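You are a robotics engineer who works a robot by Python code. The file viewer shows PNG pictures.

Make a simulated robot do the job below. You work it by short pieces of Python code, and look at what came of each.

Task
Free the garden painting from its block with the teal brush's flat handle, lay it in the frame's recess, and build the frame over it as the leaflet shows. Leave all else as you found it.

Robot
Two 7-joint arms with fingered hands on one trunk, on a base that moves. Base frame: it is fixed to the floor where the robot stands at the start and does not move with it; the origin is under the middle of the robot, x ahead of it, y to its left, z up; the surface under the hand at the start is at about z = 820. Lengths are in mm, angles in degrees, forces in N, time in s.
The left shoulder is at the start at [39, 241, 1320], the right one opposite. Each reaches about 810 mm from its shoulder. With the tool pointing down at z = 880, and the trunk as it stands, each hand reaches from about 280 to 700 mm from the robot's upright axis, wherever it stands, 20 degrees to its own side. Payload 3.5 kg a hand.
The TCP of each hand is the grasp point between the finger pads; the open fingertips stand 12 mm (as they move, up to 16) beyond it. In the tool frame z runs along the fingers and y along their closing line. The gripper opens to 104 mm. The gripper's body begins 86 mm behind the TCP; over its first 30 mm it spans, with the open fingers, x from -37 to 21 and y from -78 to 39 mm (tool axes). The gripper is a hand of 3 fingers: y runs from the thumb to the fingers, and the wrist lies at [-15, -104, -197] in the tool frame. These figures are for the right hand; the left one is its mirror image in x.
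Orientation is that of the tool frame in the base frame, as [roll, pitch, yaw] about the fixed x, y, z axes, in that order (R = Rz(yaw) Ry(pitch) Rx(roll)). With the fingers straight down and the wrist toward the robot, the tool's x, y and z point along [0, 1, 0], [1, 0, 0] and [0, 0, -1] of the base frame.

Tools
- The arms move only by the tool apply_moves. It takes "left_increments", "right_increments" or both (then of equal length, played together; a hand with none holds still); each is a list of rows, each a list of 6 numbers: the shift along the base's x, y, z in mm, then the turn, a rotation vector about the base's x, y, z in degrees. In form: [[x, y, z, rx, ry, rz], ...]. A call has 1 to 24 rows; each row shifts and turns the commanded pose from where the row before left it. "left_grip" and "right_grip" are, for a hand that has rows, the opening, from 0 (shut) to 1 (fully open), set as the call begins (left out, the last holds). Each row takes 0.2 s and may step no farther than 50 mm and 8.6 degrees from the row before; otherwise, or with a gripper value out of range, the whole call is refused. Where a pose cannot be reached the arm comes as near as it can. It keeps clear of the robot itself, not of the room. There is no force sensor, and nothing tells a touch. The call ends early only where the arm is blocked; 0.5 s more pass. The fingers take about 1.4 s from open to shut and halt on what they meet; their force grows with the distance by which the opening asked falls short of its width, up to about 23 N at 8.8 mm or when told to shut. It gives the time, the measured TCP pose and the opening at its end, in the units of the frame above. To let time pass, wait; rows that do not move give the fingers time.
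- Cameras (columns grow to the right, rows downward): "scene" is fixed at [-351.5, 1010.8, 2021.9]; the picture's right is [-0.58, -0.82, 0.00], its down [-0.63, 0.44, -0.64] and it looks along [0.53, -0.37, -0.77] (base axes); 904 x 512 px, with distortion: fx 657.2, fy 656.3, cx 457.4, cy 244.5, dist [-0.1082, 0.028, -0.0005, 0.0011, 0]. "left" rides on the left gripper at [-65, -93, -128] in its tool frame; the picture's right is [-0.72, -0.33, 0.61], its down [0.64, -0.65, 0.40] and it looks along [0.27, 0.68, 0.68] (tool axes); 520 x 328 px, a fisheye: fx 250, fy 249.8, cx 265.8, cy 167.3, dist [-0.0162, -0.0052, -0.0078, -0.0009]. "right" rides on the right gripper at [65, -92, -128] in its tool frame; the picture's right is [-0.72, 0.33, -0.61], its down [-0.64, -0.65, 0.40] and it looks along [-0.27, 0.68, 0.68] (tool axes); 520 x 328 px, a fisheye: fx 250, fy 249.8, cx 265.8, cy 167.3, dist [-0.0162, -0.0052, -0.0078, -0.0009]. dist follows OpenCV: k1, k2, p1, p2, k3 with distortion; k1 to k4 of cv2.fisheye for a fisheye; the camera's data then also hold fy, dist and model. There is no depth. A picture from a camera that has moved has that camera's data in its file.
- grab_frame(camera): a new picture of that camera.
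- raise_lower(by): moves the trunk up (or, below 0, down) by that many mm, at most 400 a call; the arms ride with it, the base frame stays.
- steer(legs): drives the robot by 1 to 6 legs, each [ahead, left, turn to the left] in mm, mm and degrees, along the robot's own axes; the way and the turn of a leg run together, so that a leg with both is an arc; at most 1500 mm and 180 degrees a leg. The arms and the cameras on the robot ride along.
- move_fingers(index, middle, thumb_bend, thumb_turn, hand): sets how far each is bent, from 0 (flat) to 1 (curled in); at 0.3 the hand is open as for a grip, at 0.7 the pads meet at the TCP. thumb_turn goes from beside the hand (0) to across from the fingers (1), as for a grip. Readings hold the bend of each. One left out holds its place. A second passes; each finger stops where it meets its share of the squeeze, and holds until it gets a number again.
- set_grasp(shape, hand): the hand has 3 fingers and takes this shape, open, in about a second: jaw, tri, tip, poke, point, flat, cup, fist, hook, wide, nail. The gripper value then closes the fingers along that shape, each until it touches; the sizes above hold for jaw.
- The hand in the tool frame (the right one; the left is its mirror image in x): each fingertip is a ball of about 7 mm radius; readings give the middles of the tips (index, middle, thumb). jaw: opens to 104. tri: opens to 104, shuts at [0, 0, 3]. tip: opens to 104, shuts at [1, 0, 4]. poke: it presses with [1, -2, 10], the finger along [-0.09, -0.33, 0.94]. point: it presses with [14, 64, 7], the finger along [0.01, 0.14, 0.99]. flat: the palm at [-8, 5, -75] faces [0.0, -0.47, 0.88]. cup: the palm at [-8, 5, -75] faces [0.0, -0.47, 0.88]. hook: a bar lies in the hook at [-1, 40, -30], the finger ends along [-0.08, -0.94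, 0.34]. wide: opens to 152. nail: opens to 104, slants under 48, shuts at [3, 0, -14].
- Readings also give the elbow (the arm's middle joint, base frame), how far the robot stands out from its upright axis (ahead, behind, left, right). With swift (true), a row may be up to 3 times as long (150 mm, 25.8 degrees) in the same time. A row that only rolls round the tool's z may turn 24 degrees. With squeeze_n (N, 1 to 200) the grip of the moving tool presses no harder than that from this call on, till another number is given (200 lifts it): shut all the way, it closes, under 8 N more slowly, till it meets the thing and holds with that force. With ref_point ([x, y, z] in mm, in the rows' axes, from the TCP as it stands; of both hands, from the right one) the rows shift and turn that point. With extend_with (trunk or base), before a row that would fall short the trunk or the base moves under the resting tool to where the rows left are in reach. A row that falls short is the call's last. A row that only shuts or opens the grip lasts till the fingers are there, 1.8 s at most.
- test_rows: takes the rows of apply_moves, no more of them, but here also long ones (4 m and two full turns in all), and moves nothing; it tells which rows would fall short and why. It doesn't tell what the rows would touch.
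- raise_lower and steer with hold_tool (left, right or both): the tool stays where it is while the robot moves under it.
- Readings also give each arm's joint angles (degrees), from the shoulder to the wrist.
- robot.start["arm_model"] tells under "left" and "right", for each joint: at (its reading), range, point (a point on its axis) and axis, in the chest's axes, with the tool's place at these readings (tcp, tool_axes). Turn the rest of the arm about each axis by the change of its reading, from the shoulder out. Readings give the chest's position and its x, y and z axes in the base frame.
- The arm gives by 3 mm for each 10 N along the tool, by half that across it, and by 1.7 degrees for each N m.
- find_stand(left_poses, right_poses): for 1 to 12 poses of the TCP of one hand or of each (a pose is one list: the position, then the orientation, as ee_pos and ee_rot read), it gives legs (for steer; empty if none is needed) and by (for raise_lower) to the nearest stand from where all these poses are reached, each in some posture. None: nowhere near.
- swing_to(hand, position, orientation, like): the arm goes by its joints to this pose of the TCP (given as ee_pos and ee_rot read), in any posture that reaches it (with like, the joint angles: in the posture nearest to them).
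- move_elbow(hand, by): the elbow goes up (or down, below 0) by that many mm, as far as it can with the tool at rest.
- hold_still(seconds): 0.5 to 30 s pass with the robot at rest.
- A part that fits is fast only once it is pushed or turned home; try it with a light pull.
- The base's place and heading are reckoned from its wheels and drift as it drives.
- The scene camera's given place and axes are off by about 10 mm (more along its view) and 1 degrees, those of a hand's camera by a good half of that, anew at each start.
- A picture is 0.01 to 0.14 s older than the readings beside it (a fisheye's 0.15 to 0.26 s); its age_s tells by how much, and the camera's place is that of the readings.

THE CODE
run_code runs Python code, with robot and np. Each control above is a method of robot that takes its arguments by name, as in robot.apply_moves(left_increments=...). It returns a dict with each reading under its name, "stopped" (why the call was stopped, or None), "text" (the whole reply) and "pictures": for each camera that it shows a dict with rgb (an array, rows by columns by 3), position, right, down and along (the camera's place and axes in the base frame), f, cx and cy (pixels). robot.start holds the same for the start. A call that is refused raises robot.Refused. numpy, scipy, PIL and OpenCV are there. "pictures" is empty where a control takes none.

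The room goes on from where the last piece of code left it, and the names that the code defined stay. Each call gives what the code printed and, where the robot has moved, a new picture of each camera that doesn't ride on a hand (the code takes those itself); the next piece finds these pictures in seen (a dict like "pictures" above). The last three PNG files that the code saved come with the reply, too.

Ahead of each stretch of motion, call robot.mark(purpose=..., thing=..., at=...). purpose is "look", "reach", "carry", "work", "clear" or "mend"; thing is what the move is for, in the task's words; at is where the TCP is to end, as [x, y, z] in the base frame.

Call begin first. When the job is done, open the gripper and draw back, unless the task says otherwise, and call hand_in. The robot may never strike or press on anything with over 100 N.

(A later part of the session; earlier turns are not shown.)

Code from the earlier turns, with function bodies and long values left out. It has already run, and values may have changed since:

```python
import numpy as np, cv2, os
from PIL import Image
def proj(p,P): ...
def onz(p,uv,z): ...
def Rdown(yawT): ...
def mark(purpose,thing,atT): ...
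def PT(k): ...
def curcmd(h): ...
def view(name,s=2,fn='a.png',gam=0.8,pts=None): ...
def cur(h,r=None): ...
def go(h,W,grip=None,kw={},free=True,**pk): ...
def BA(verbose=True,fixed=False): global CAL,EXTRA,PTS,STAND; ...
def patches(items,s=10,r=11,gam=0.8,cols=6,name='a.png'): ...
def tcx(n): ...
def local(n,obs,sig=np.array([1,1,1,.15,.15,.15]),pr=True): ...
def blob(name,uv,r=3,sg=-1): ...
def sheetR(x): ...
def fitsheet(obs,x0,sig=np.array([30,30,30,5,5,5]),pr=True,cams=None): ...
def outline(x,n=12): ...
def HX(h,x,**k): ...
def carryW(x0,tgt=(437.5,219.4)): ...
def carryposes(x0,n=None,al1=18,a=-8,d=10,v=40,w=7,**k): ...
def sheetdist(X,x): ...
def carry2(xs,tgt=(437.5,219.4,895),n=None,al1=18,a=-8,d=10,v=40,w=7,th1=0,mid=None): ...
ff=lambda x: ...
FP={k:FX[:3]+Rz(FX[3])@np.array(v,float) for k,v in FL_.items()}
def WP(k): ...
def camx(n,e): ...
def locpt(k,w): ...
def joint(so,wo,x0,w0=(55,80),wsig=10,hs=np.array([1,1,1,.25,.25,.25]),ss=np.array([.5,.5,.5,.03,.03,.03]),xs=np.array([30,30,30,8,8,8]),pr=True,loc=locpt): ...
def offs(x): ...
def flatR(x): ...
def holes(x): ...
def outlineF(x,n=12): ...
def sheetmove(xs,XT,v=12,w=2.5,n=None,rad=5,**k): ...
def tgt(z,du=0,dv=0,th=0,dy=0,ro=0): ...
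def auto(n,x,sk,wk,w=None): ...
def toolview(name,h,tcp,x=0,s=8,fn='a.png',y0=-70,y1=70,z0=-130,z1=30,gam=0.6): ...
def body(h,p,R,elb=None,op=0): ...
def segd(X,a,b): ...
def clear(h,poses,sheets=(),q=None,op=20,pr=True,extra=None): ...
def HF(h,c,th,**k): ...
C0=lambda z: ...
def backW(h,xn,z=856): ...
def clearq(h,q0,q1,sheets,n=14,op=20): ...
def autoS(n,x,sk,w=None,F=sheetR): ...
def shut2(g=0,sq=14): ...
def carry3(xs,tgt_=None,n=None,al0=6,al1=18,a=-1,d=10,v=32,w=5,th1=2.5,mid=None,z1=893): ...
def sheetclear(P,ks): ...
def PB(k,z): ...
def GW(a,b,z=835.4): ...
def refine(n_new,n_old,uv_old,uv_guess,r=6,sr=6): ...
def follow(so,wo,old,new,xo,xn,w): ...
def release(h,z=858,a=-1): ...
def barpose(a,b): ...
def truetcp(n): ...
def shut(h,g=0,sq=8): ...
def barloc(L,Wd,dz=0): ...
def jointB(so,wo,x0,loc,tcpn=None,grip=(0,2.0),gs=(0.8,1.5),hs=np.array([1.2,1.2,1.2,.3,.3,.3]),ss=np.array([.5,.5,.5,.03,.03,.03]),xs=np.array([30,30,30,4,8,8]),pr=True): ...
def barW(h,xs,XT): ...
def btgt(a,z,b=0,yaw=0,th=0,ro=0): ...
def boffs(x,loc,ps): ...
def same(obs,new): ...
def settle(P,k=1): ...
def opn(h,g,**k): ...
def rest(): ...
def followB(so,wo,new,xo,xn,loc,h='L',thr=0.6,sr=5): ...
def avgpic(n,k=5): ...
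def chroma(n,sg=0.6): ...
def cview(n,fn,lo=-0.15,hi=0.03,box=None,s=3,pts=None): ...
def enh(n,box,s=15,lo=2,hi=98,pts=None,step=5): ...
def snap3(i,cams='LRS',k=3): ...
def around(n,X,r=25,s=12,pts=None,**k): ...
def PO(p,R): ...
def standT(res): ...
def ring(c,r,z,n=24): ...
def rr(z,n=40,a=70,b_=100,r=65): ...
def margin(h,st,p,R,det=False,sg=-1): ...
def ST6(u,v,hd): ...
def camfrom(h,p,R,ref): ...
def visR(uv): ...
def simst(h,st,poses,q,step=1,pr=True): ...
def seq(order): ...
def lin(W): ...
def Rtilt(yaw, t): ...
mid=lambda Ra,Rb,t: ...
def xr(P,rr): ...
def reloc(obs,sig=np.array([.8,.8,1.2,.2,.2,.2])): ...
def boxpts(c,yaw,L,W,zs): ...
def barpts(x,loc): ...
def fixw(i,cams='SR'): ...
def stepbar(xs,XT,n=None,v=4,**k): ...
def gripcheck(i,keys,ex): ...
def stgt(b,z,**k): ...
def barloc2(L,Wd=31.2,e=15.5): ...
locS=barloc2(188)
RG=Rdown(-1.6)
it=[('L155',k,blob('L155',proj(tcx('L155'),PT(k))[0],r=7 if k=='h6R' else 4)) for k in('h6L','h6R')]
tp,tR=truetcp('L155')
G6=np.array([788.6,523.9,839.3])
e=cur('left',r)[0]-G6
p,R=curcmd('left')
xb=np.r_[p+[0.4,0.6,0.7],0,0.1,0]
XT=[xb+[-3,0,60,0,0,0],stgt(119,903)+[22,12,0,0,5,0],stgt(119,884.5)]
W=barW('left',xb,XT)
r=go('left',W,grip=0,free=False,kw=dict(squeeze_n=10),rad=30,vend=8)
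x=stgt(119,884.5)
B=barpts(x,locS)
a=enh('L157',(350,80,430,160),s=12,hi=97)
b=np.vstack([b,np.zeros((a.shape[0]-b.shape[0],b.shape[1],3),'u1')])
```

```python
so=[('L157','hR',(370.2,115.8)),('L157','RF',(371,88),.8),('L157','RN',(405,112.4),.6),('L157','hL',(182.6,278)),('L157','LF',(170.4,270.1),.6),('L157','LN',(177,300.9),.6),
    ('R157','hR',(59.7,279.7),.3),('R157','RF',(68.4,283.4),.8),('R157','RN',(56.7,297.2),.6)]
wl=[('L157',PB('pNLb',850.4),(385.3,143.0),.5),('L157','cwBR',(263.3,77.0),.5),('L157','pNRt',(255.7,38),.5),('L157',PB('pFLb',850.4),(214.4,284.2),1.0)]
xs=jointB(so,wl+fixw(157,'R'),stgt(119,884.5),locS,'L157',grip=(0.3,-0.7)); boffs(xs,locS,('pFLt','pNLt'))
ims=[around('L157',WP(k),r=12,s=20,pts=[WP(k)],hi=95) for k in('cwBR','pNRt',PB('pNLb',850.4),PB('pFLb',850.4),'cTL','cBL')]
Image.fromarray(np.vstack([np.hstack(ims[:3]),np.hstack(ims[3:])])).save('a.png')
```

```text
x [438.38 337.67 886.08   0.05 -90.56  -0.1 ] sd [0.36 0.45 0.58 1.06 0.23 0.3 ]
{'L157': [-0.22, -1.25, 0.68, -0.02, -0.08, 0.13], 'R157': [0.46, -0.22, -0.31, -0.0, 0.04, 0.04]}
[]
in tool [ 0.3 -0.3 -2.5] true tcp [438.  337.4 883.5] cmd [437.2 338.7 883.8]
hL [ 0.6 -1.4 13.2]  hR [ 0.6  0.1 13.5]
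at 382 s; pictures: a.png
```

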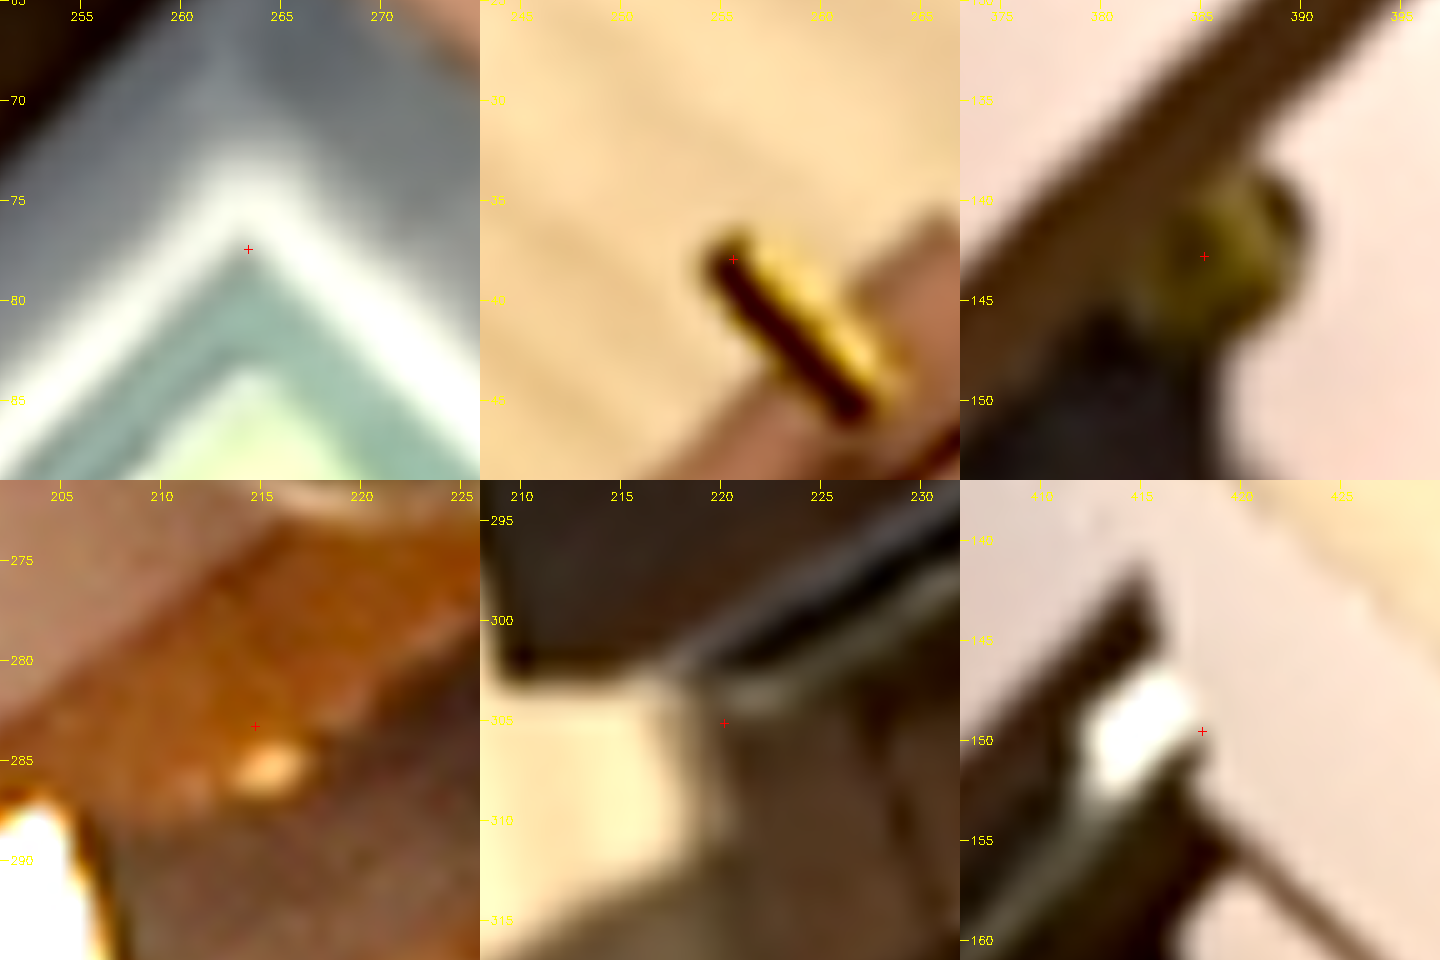

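```python
wl=[('L157',PB('pNLb',850.4),(385.3,143.2),.5),('L157','cwBR',(263.3,77.3),.5),('L157','pNRt',(255.7,38),.5),('L157','cTL',(220.1,304.2),.7)]
xs=jointB(so,wl+fixw(157,'R'),stgt(119,884.5),locS,'L157',grip=(0.3,-1.2),gs=(0.8,1.0)); boffs(xs,locS,('pFLt','pNLt'))
xs[3]=0; xn=stgt(119,880.8)
r=stepbar(xs,[xn],n=2); snap3(158,'LR')
so2,wl2=followB(so,wl,'158',xs,xn,locS)
xs2=jointB(so2,wl2+fixw(158,'R'),xn,locS,'L158',grip=(0.3,-1.2),gs=(0.8,1.0)); boffs(xs2,locS,('pFLt','pNLt'))
patches([(o[0],o[1] if isinstance(o[1],str) else 'base',o[2]) for o in so2+wl2],s=11,r=11,cols=7,gam=0.6)
```

```text
x [438.25 337.99 886.35   0.06 -90.38   0.02] sd [0.38 0.42 0.5  1.06 0.22 0.26]
{'L157': [-0.53, -1.29, 0.06, 0.03, -0.13, 0.19], 'R157': [0.47, -0.2, -0.39, -0.01, 0.03, 0.04]}
[]
in tool [ 0.2 -0.1 -2.3] true tcp [438.  337.8 884. ] cmd [437.2 338.7 883.8]
hL [ 0.5 -0.8 13.7]  hR [ 0.5  0.1 13.6]  
left t 383.0 [438.3 339.6 877. ] z [ 0.004  0.    -1.   ] y [-0.031 -1.    -0.001] w 27.3 elb [ 578.  693. 1044.] q [26, 47, -45, 126, 30, -68, 30]
   err [ 1.6  0.5 -1.3] [ 0.03 -0.28 -0.23]
lost R158 RF [ 72.4 285.4] 0.35
lost L158 (np.float64(343.7564675164699), np.float64(338.51831046386445), np.float64(850.4)) [381.6 139.4] 0.57
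x [438.19 339.2  880.46   1.02 -90.55  -0.06] sd [0.58 0.52 0.56 1.29 0.25 0.27]
{'L158': [-0.66, -0.09, -0.03, -0.17, -0.04, 0.09], 'R158': [0.55, -0.1, -0.69, -0.02, 0.02, 0.04]}
[('L158', 'RF', [1.4, 1.8])]
in tool [-0.1 -0.  -3. ] true tcp [438.3 339.2 877.4] cmd [436.7 339.1 878.2]
hL [0.4 0.2 7.7]  hR [0.4 1.6 7.9]
at 384 s; pictures: scene, a.png
```

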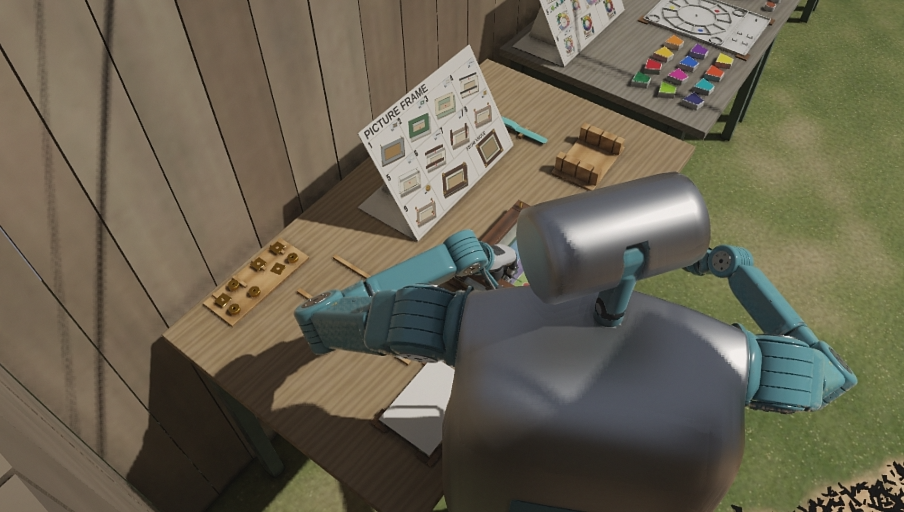

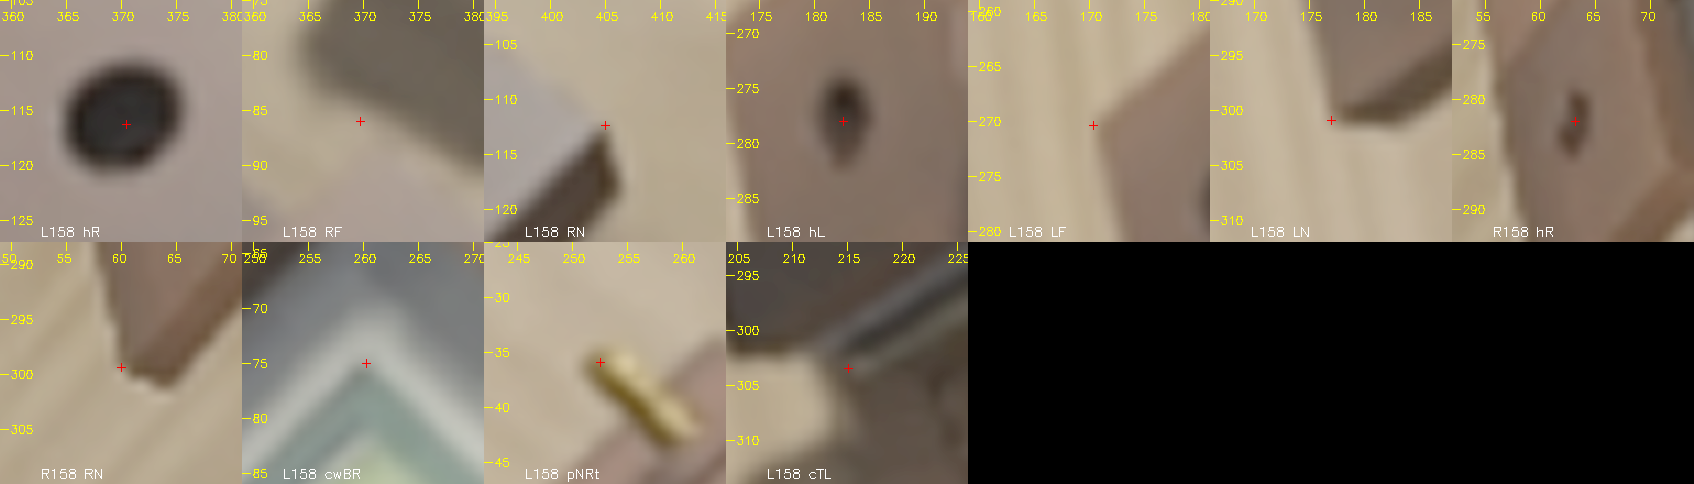

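```python
c=tcx('L157')
pw=[('L157',tuple(onz(c,uv,z)[0]),uv,.4) for uv,z in(((415,141.2),850.4),((208.6,302.6),850.4),((409,127.5),831),((439.5,156),831))]
print([np.round(o[1],1) for o in pw])
_,pw2=followB([],pw,'158',xs,xn,locS)
so2=[o for o in so2 if o[1]!='RF']+[('L158','RF',(371,88),.8)]
xs2=jointB(so2,wl2+pw2+fixw(158,'R'),xn,locS,'L158',grip=(0.1,-2.0),gs=(0.6,0.8)); boffs(xs2,locS,('pFLt','pNLt'))
B=barpts(xs2,locS)
Image.fromarray(np.hstack([around('L158',B[1]+[0,0,-20],r=40,s=11,pts=[PB('pNLb',850.4)]+[o[1] for o in pw],hi=97),around('R158',B[1],r=22,s=20,pts=np.vstack([B,FP['pNLt']]),hi=97)])).save('a.png')
```

```text
[array([327.7, 354.6, 850.4]), array([548.1, 352.2, 850.4]), array([316.3, 332.8, 831. ]), array([317.2, 368.8, 831. ])]
x [437.65 338.86 880.93   0.06 -90.35   0.  ] sd [0.31 0.3  0.35 1.15 0.18 0.21]
{'L158': [-1.17, -1.3, -0.29, -0.02, -0.12, 0.23], 'R158': [0.55, -0.12, -0.6, -0.02, 0.03, 0.04]}
[('L158', [316.0, 333.0, 831.0], [-2.5, -1.6])]
in tool [-0.2 -0.  -2.8] true tcp [437.8 338.9 878.1] cmd [436.7 339.1 878.2]
hL [-0.1  0.2  8.2]  hR [-0.1  0.9  8.2]
at 384 s; pictures: a.png
```

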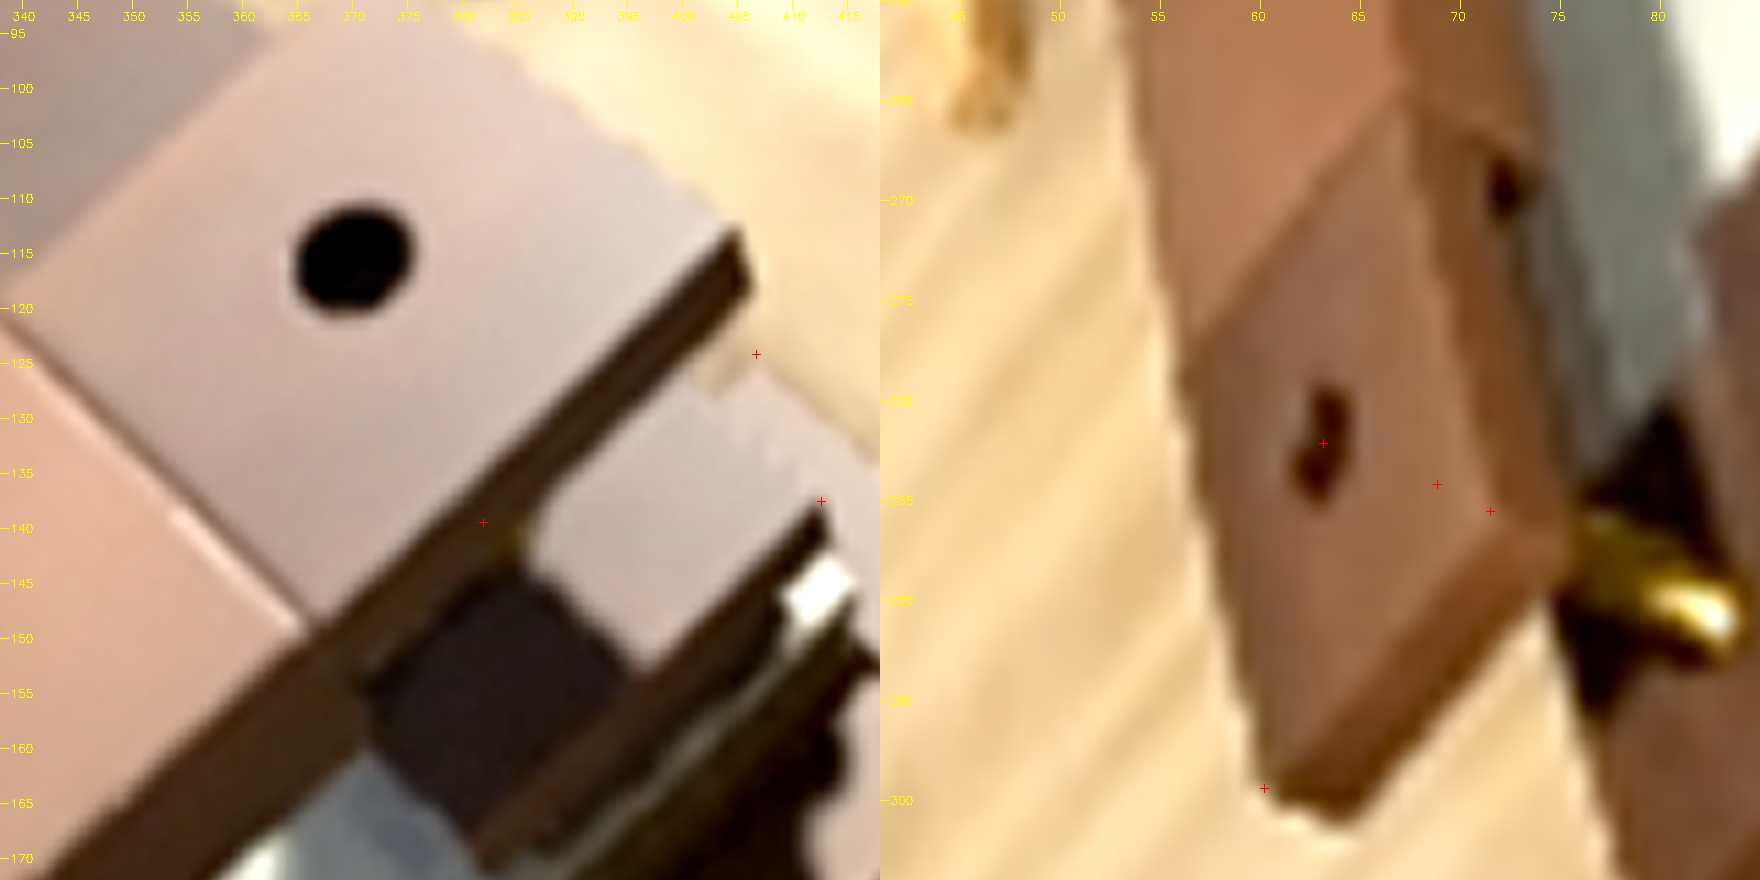

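```python
xs2[3]=0; xn=stgt(119,869,yaw=-0.05)
r=stepbar(xs2,[stgt(119,880.5,yaw=-0.05),xn],v=3.5); snap3(159,'LR')
for c in 'LR': EXTRA[c+'159']=EXTRA[c+'158']
B=barpts(xn,locS)
Image.fromarray(np.hstack([around('L159',B[1],r=25,s=12,pts=B,hi=97),around('L159',B[0],r=25,s=12,pts=B,hi=90),around('R159',B[1],r=25,s=12,pts=B,hi=95)])).save('a.png')
```

```text
left t 384.8 [438.2 338.2 865.2] z [ 0.005 -0.    -1.   ] y [-0.032 -0.999  0.   ] w 27.3 elb [ 572.  694. 1039.] q [26, 47, -45, 124, 29, -66, 30]
   err [ 1.5 -0.3 -1.1] [-0.01 -0.32 -0.43]
at 385 s; pictures: scene, a.png
```

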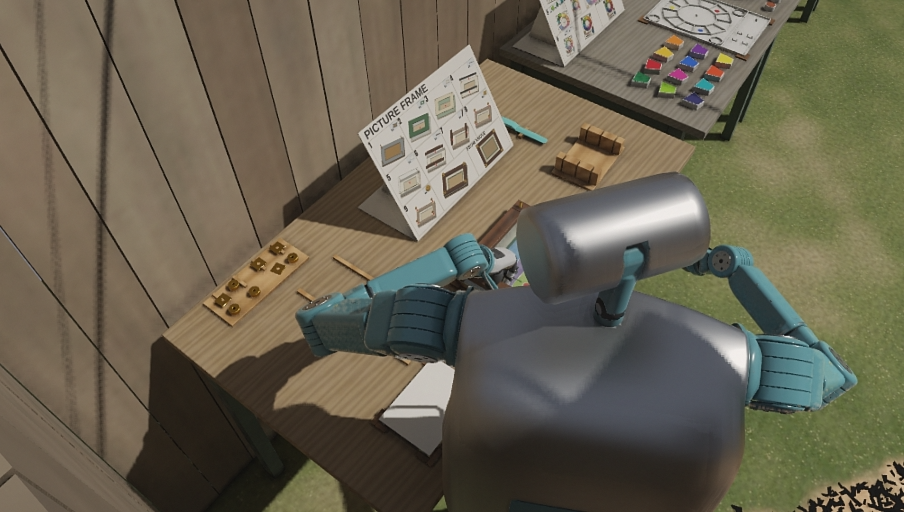

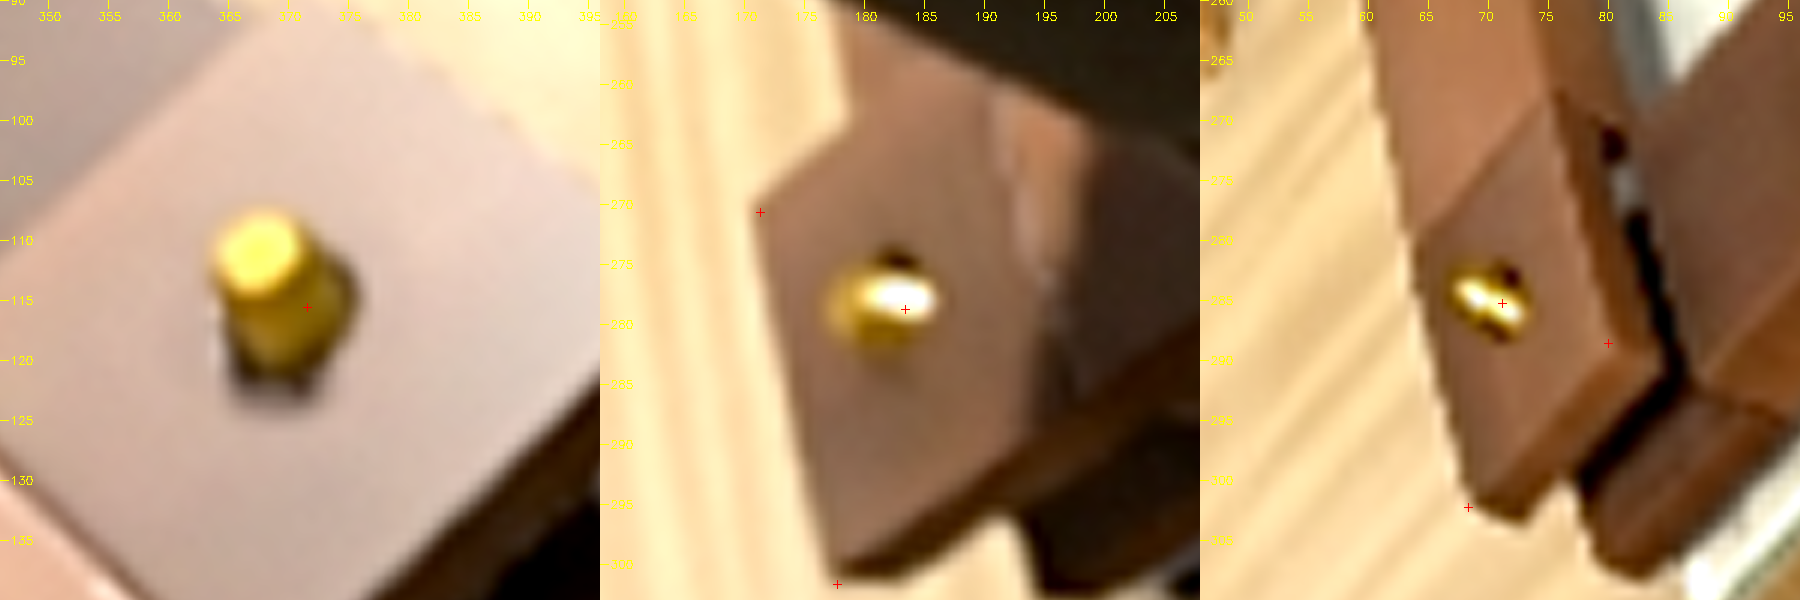

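```python
p,R=curcmd('left')
r=go('left',[(p+[0,0.2,-10.8],R)],free=False,v=5,vend=2.5)
mark('clear','short rail',p+[0,0,35])
r=opn('left',0.38); rest(); snap3(160,'LR')
for c in 'LR': EXTRA[c+'160']=EXTRA[c+'158']
xn=stgt(119,856.4); B=barpts(xn,locS)
Image.fromarray(np.vstack([np.hstack([around('L160',B[1],r=45,s=9,pts=B,hi=97),around('L160',B[0],r=45,s=9,pts=B,hi=90)]),np.hstack([around('R160',B[1],r=45,s=9,pts=B,hi=95),around('R160',FP['pNRt'],r=45,s=9,hi=90)])])).save('a.png')
snap3(160,'S',k=6)
```

```text
left t 386.5 [439.  337.1 858.3] z [ 0.004 -0.004 -1.   ] y [-0.031 -1.     0.004] w 27.4 elb [ 571.  696. 1035.] q [25, 46, -46, 123, 28, -65, 30]
   err [ 2.2 -1.6  2.8] [-0.2  -0.27 -0.37]
left t 388.6 [437.9 337.9 855.4] z [ 0.005 -0.004 -1.   ] y [-0.032 -0.999  0.003] w 39.0 elb [ 573.  696. 1037.] q [24, 46, -46, 123, 28, -65, 30]
  tips [[-6.8, 26.9, 4.0], [10.5, 26.9, 3.4], [0.2, -27.9, 3.3]]
at 389 s; pictures: scene, a.png
```

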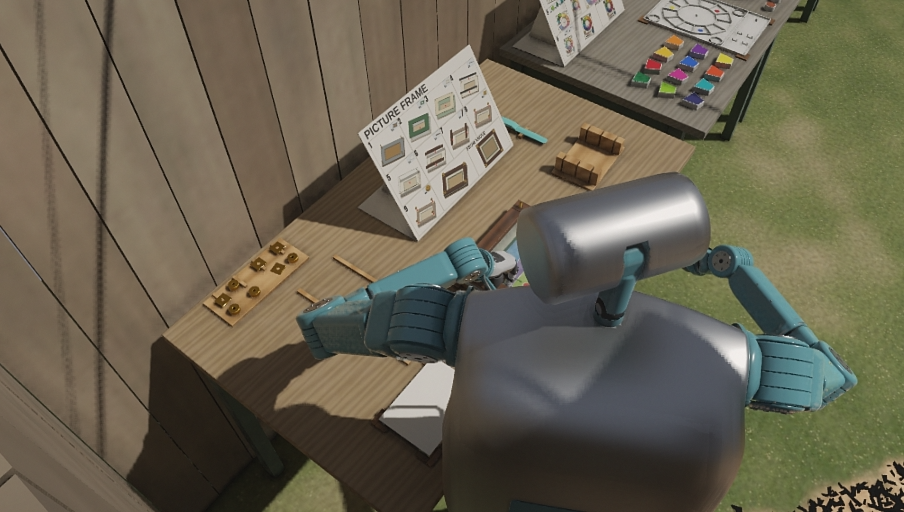

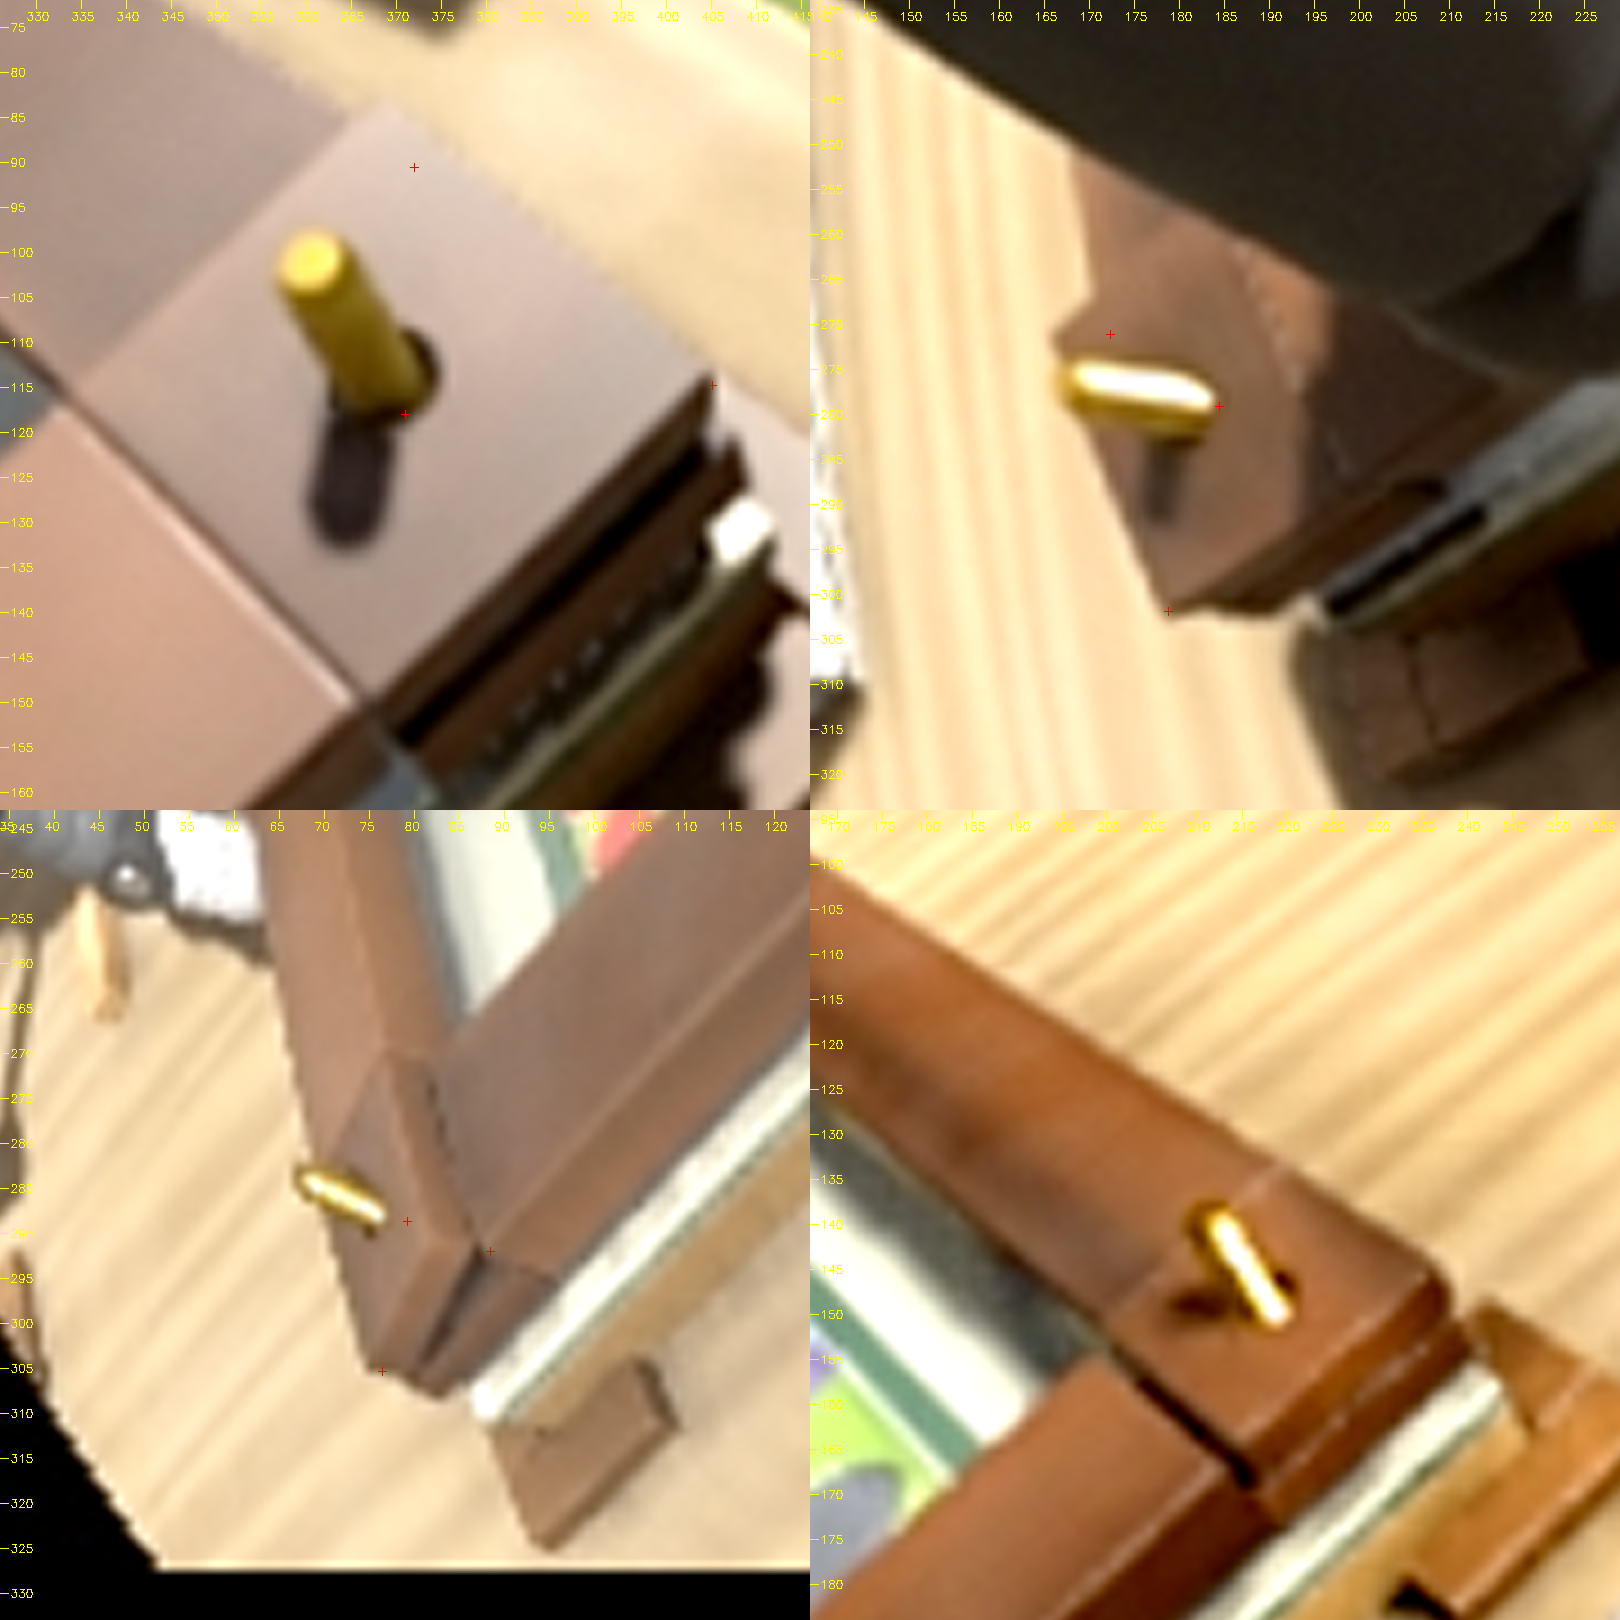

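```python
p,R=curcmd('left'); mark('mend','short rail',p+[0,6.5,3])
r=go('left',[(p+[0,2.5,3],R),(p+[0,6.8,3],R)],free=False,v=2.5,rad=0.5); print(r['left_fingertips']); rest(); snap3(161,'LR')
for c in 'LR': EXTRA[c+'161']=EXTRA[c+'158']
Image.fromarray(np.vstack([np.hstack([around('L161',B[1],r=45,s=9,pts=B,hi=97),around('L161',B[0],r=45,s=9,pts=B,hi=90)]),np.hstack([around('R161',B[1],r=45,s=9,pts=B,hi=95),around('L161',curcmd('left')[0],r=45,s=9,hi=97)])])).save('a.png')
```

```text
left t 390.5 [438.4 346.2 857.7] z [ 0.005 -0.002 -1.   ] y [-0.031 -1.     0.002] w 39.1 elb [ 574.  702. 1040.] q [24, 47, -46, 124, 28, -65, 30]
   err [ 1.6  0.7 -0.9] [-0.09 -0.33 -0.38]
[[-6.8, 26.9, 4.0], [10.5, 26.9, 3.4], [0.2, -27.9, 3.3]]
at 391 s; pictures: scene, a.png
```

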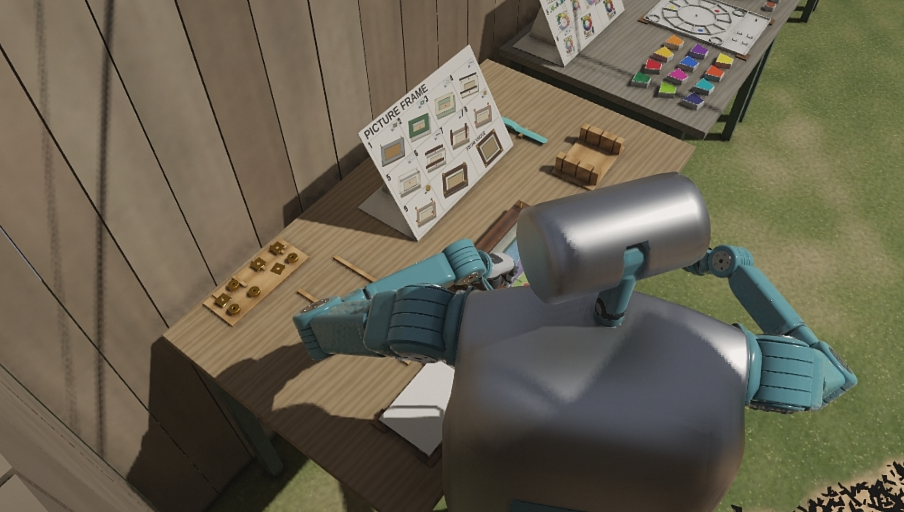

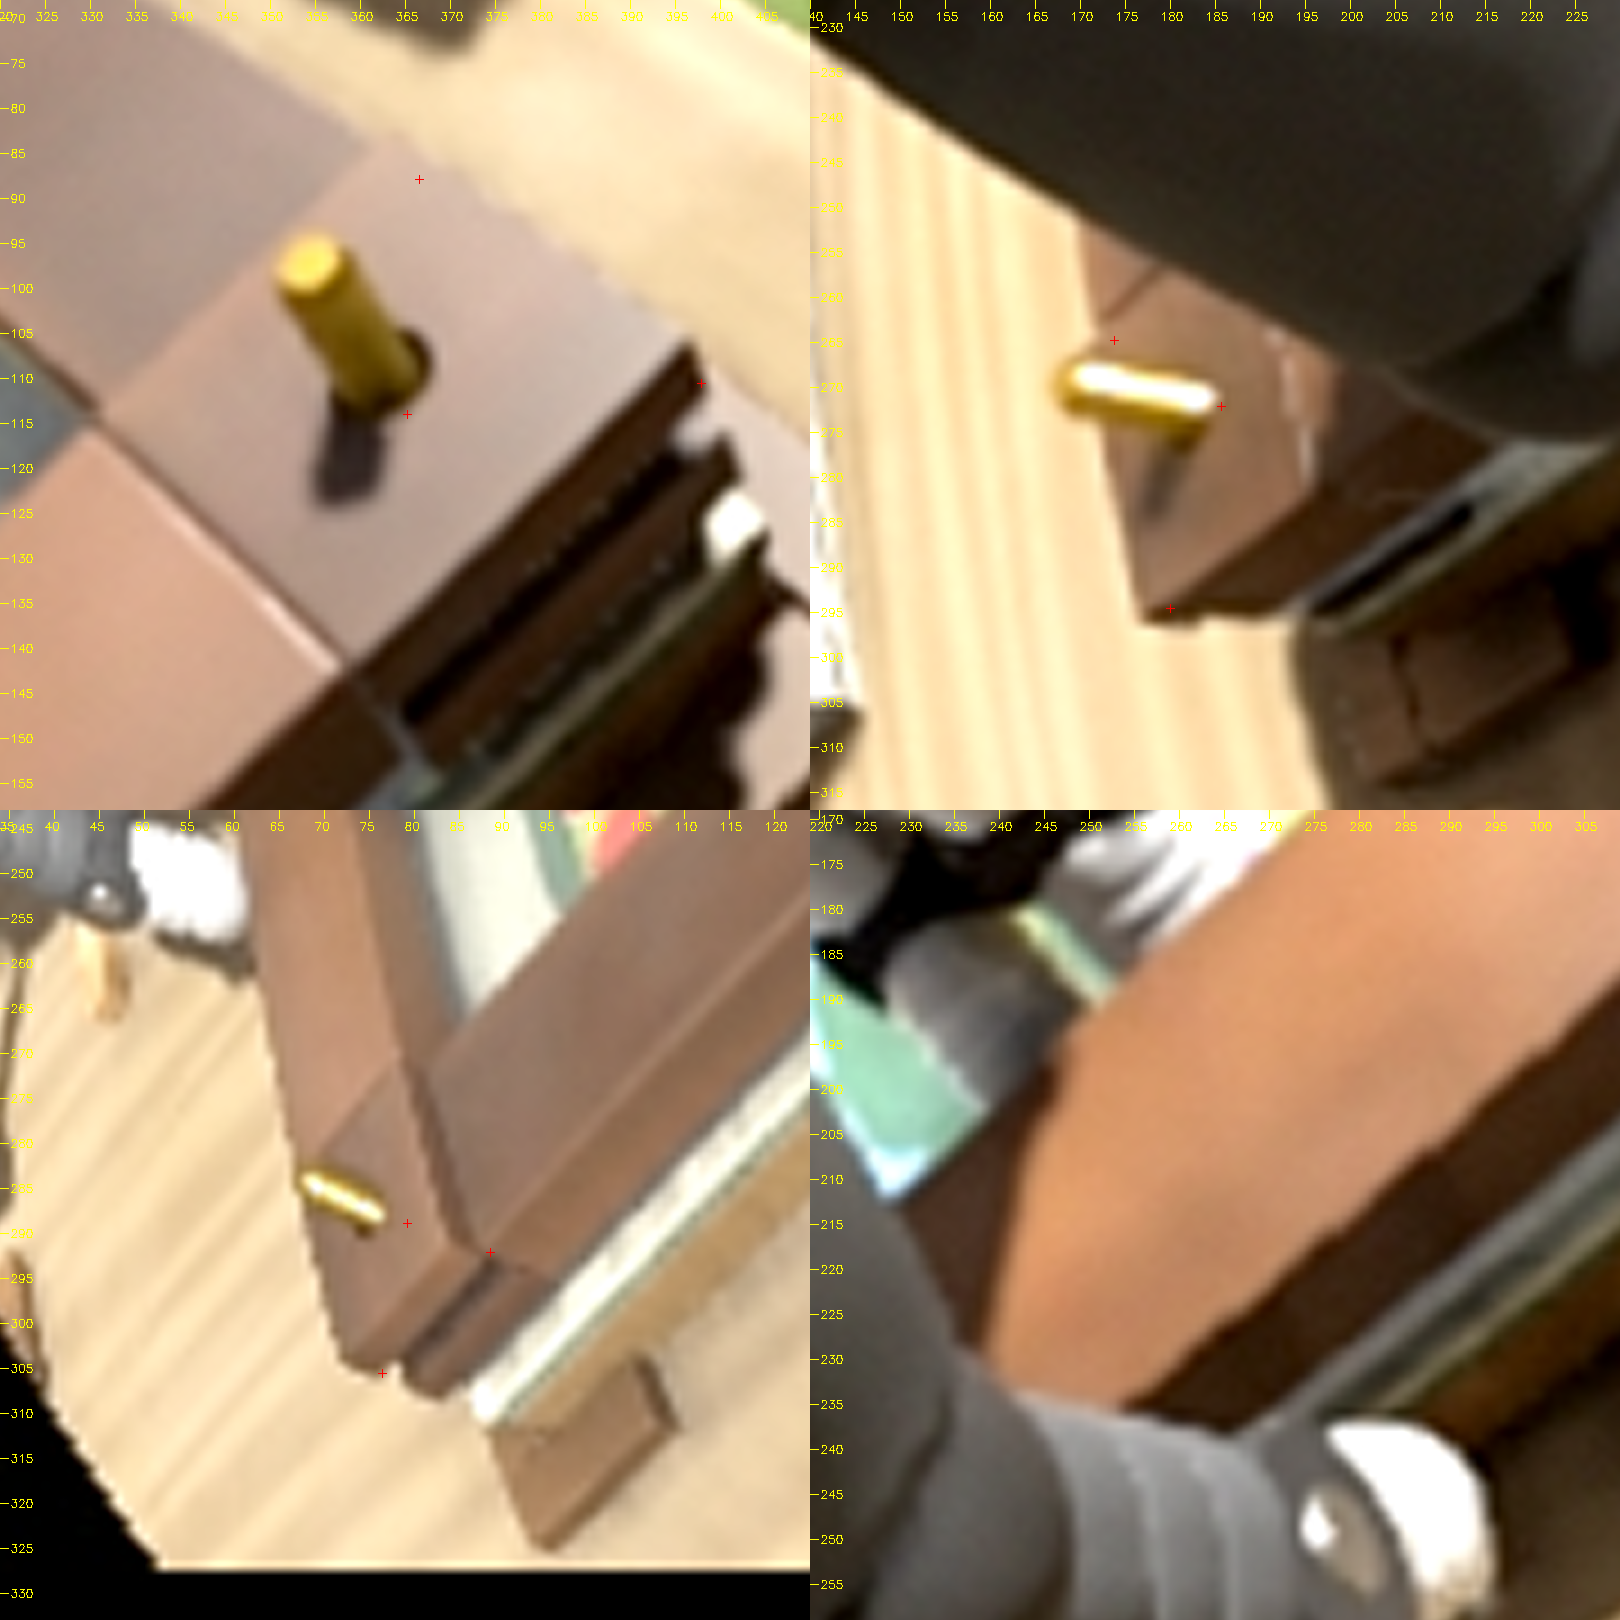

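```python
p,R=curcmd('left')
r=go('left',[(p+[0,-0.6,-2.0],R),(p+[0,-5.5,-2.0],R)],free=False,v=2.5,rad=0.5); rest(); snap3(162,'LR')
for c in 'LR': EXTRA[c+'162']=EXTRA[c+'158']
Image.fromarray(np.vstack([np.hstack([around('L162',B[1],r=45,s=9,pts=B,hi=97),around('L162',B[0],r=45,s=9,pts=B,hi=90)]),np.hstack([around('R162',B[1],r=45,s=9,pts=B,hi=95),around('R162',FP['pNRt'],r=45,s=9,hi=90)])])).save('a.png')
```

```text
left t 392.3 [437.7 340.5 855.7] z [ 0.004 -0.002 -1.   ] y [-0.031 -1.     0.002] w 38.8 elb [ 571.  699. 1040.] q [24, 46, -46, 123, 28, -65, 30]
   err [ 1.   0.4 -0.8] [-0.09 -0.25 -0.41]
at 393 s; pictures: scene, a.png
```

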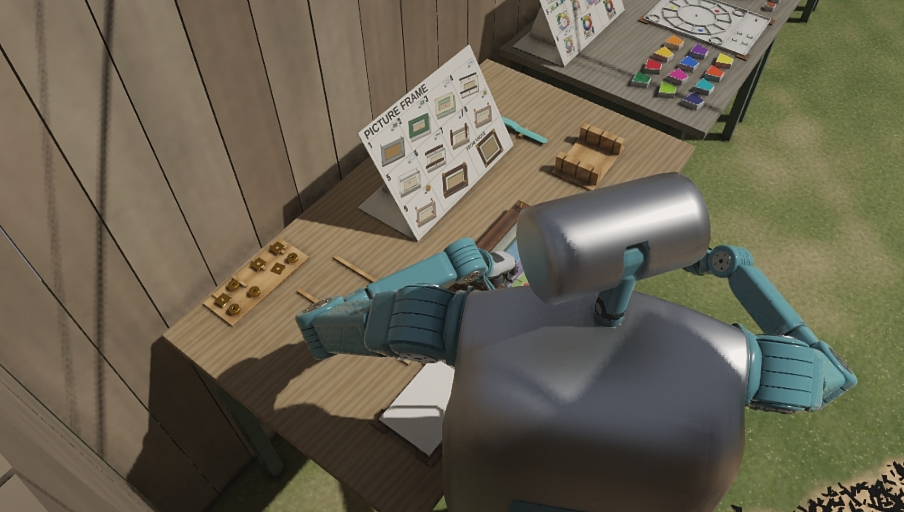

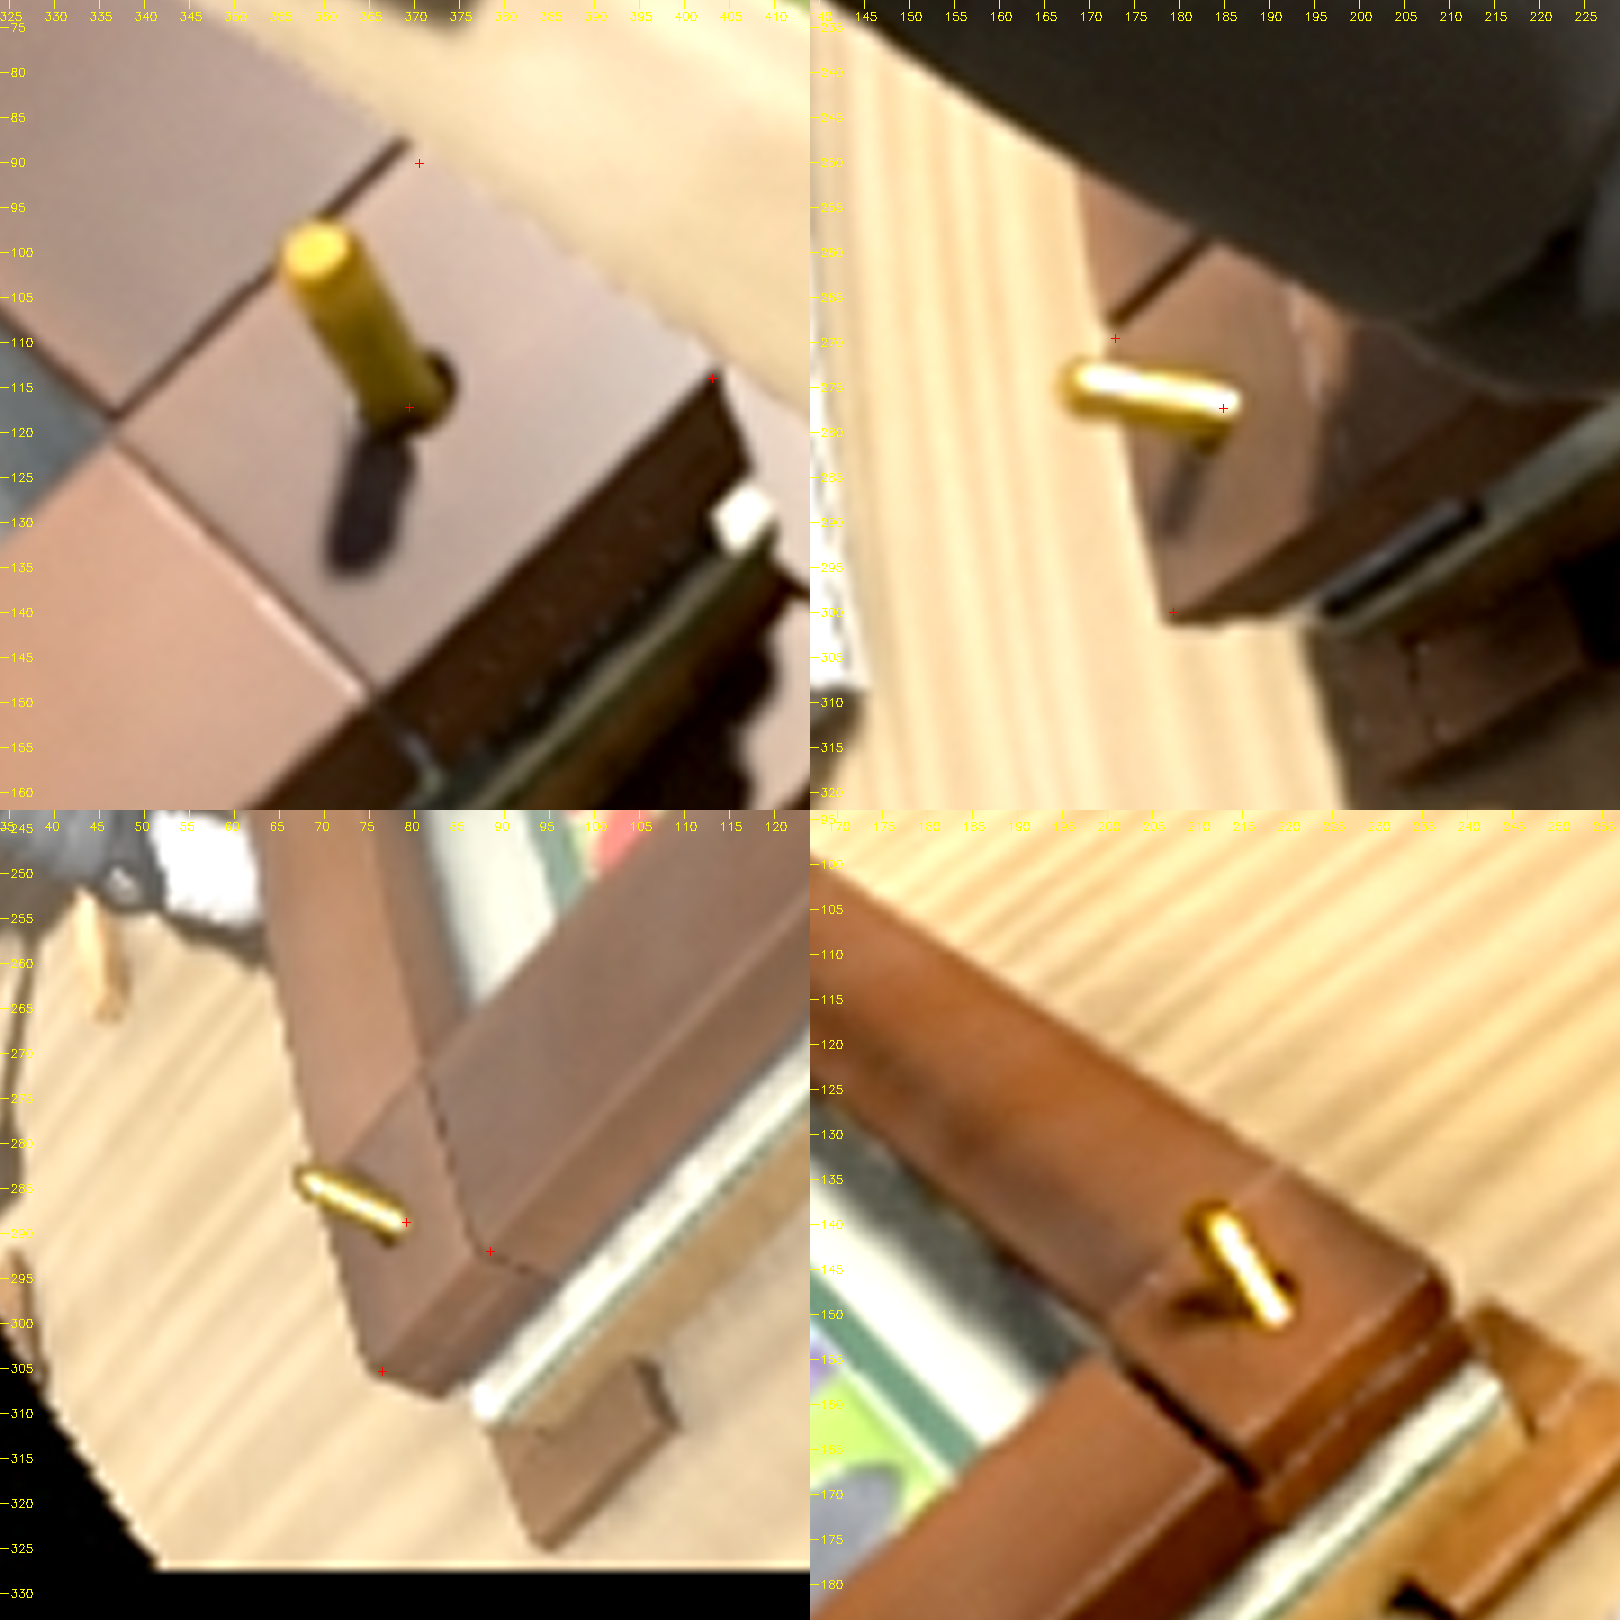

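```python
ims=[enh('L148',(205,85,275,155),s=13,hi=99.8),enh('L149',(185,70,255,140),s=13,hi=99.8),enh('L155',(222,102,292,172),s=13,hi=99.8),enh('L133',(195,70,265,140),s=13,hi=99.8)]
Image.fromarray(np.vstack([np.hstack(ims[:2]),np.hstack(ims[2:])])).save('a.png')
EXTRA['S160']=EXTRA['S137']
Image.fromarray(enh('S160',(240,232,315,287),s=24,lo=0.5,hi=99.9)).save('b.png')
Image.fromarray(enh('S160',(197,272,272,330),s=24,lo=0.5,hi=99.9)).save('c.png')
```

```text
at 393 s; pictures: a.png, b.png, c.png
```

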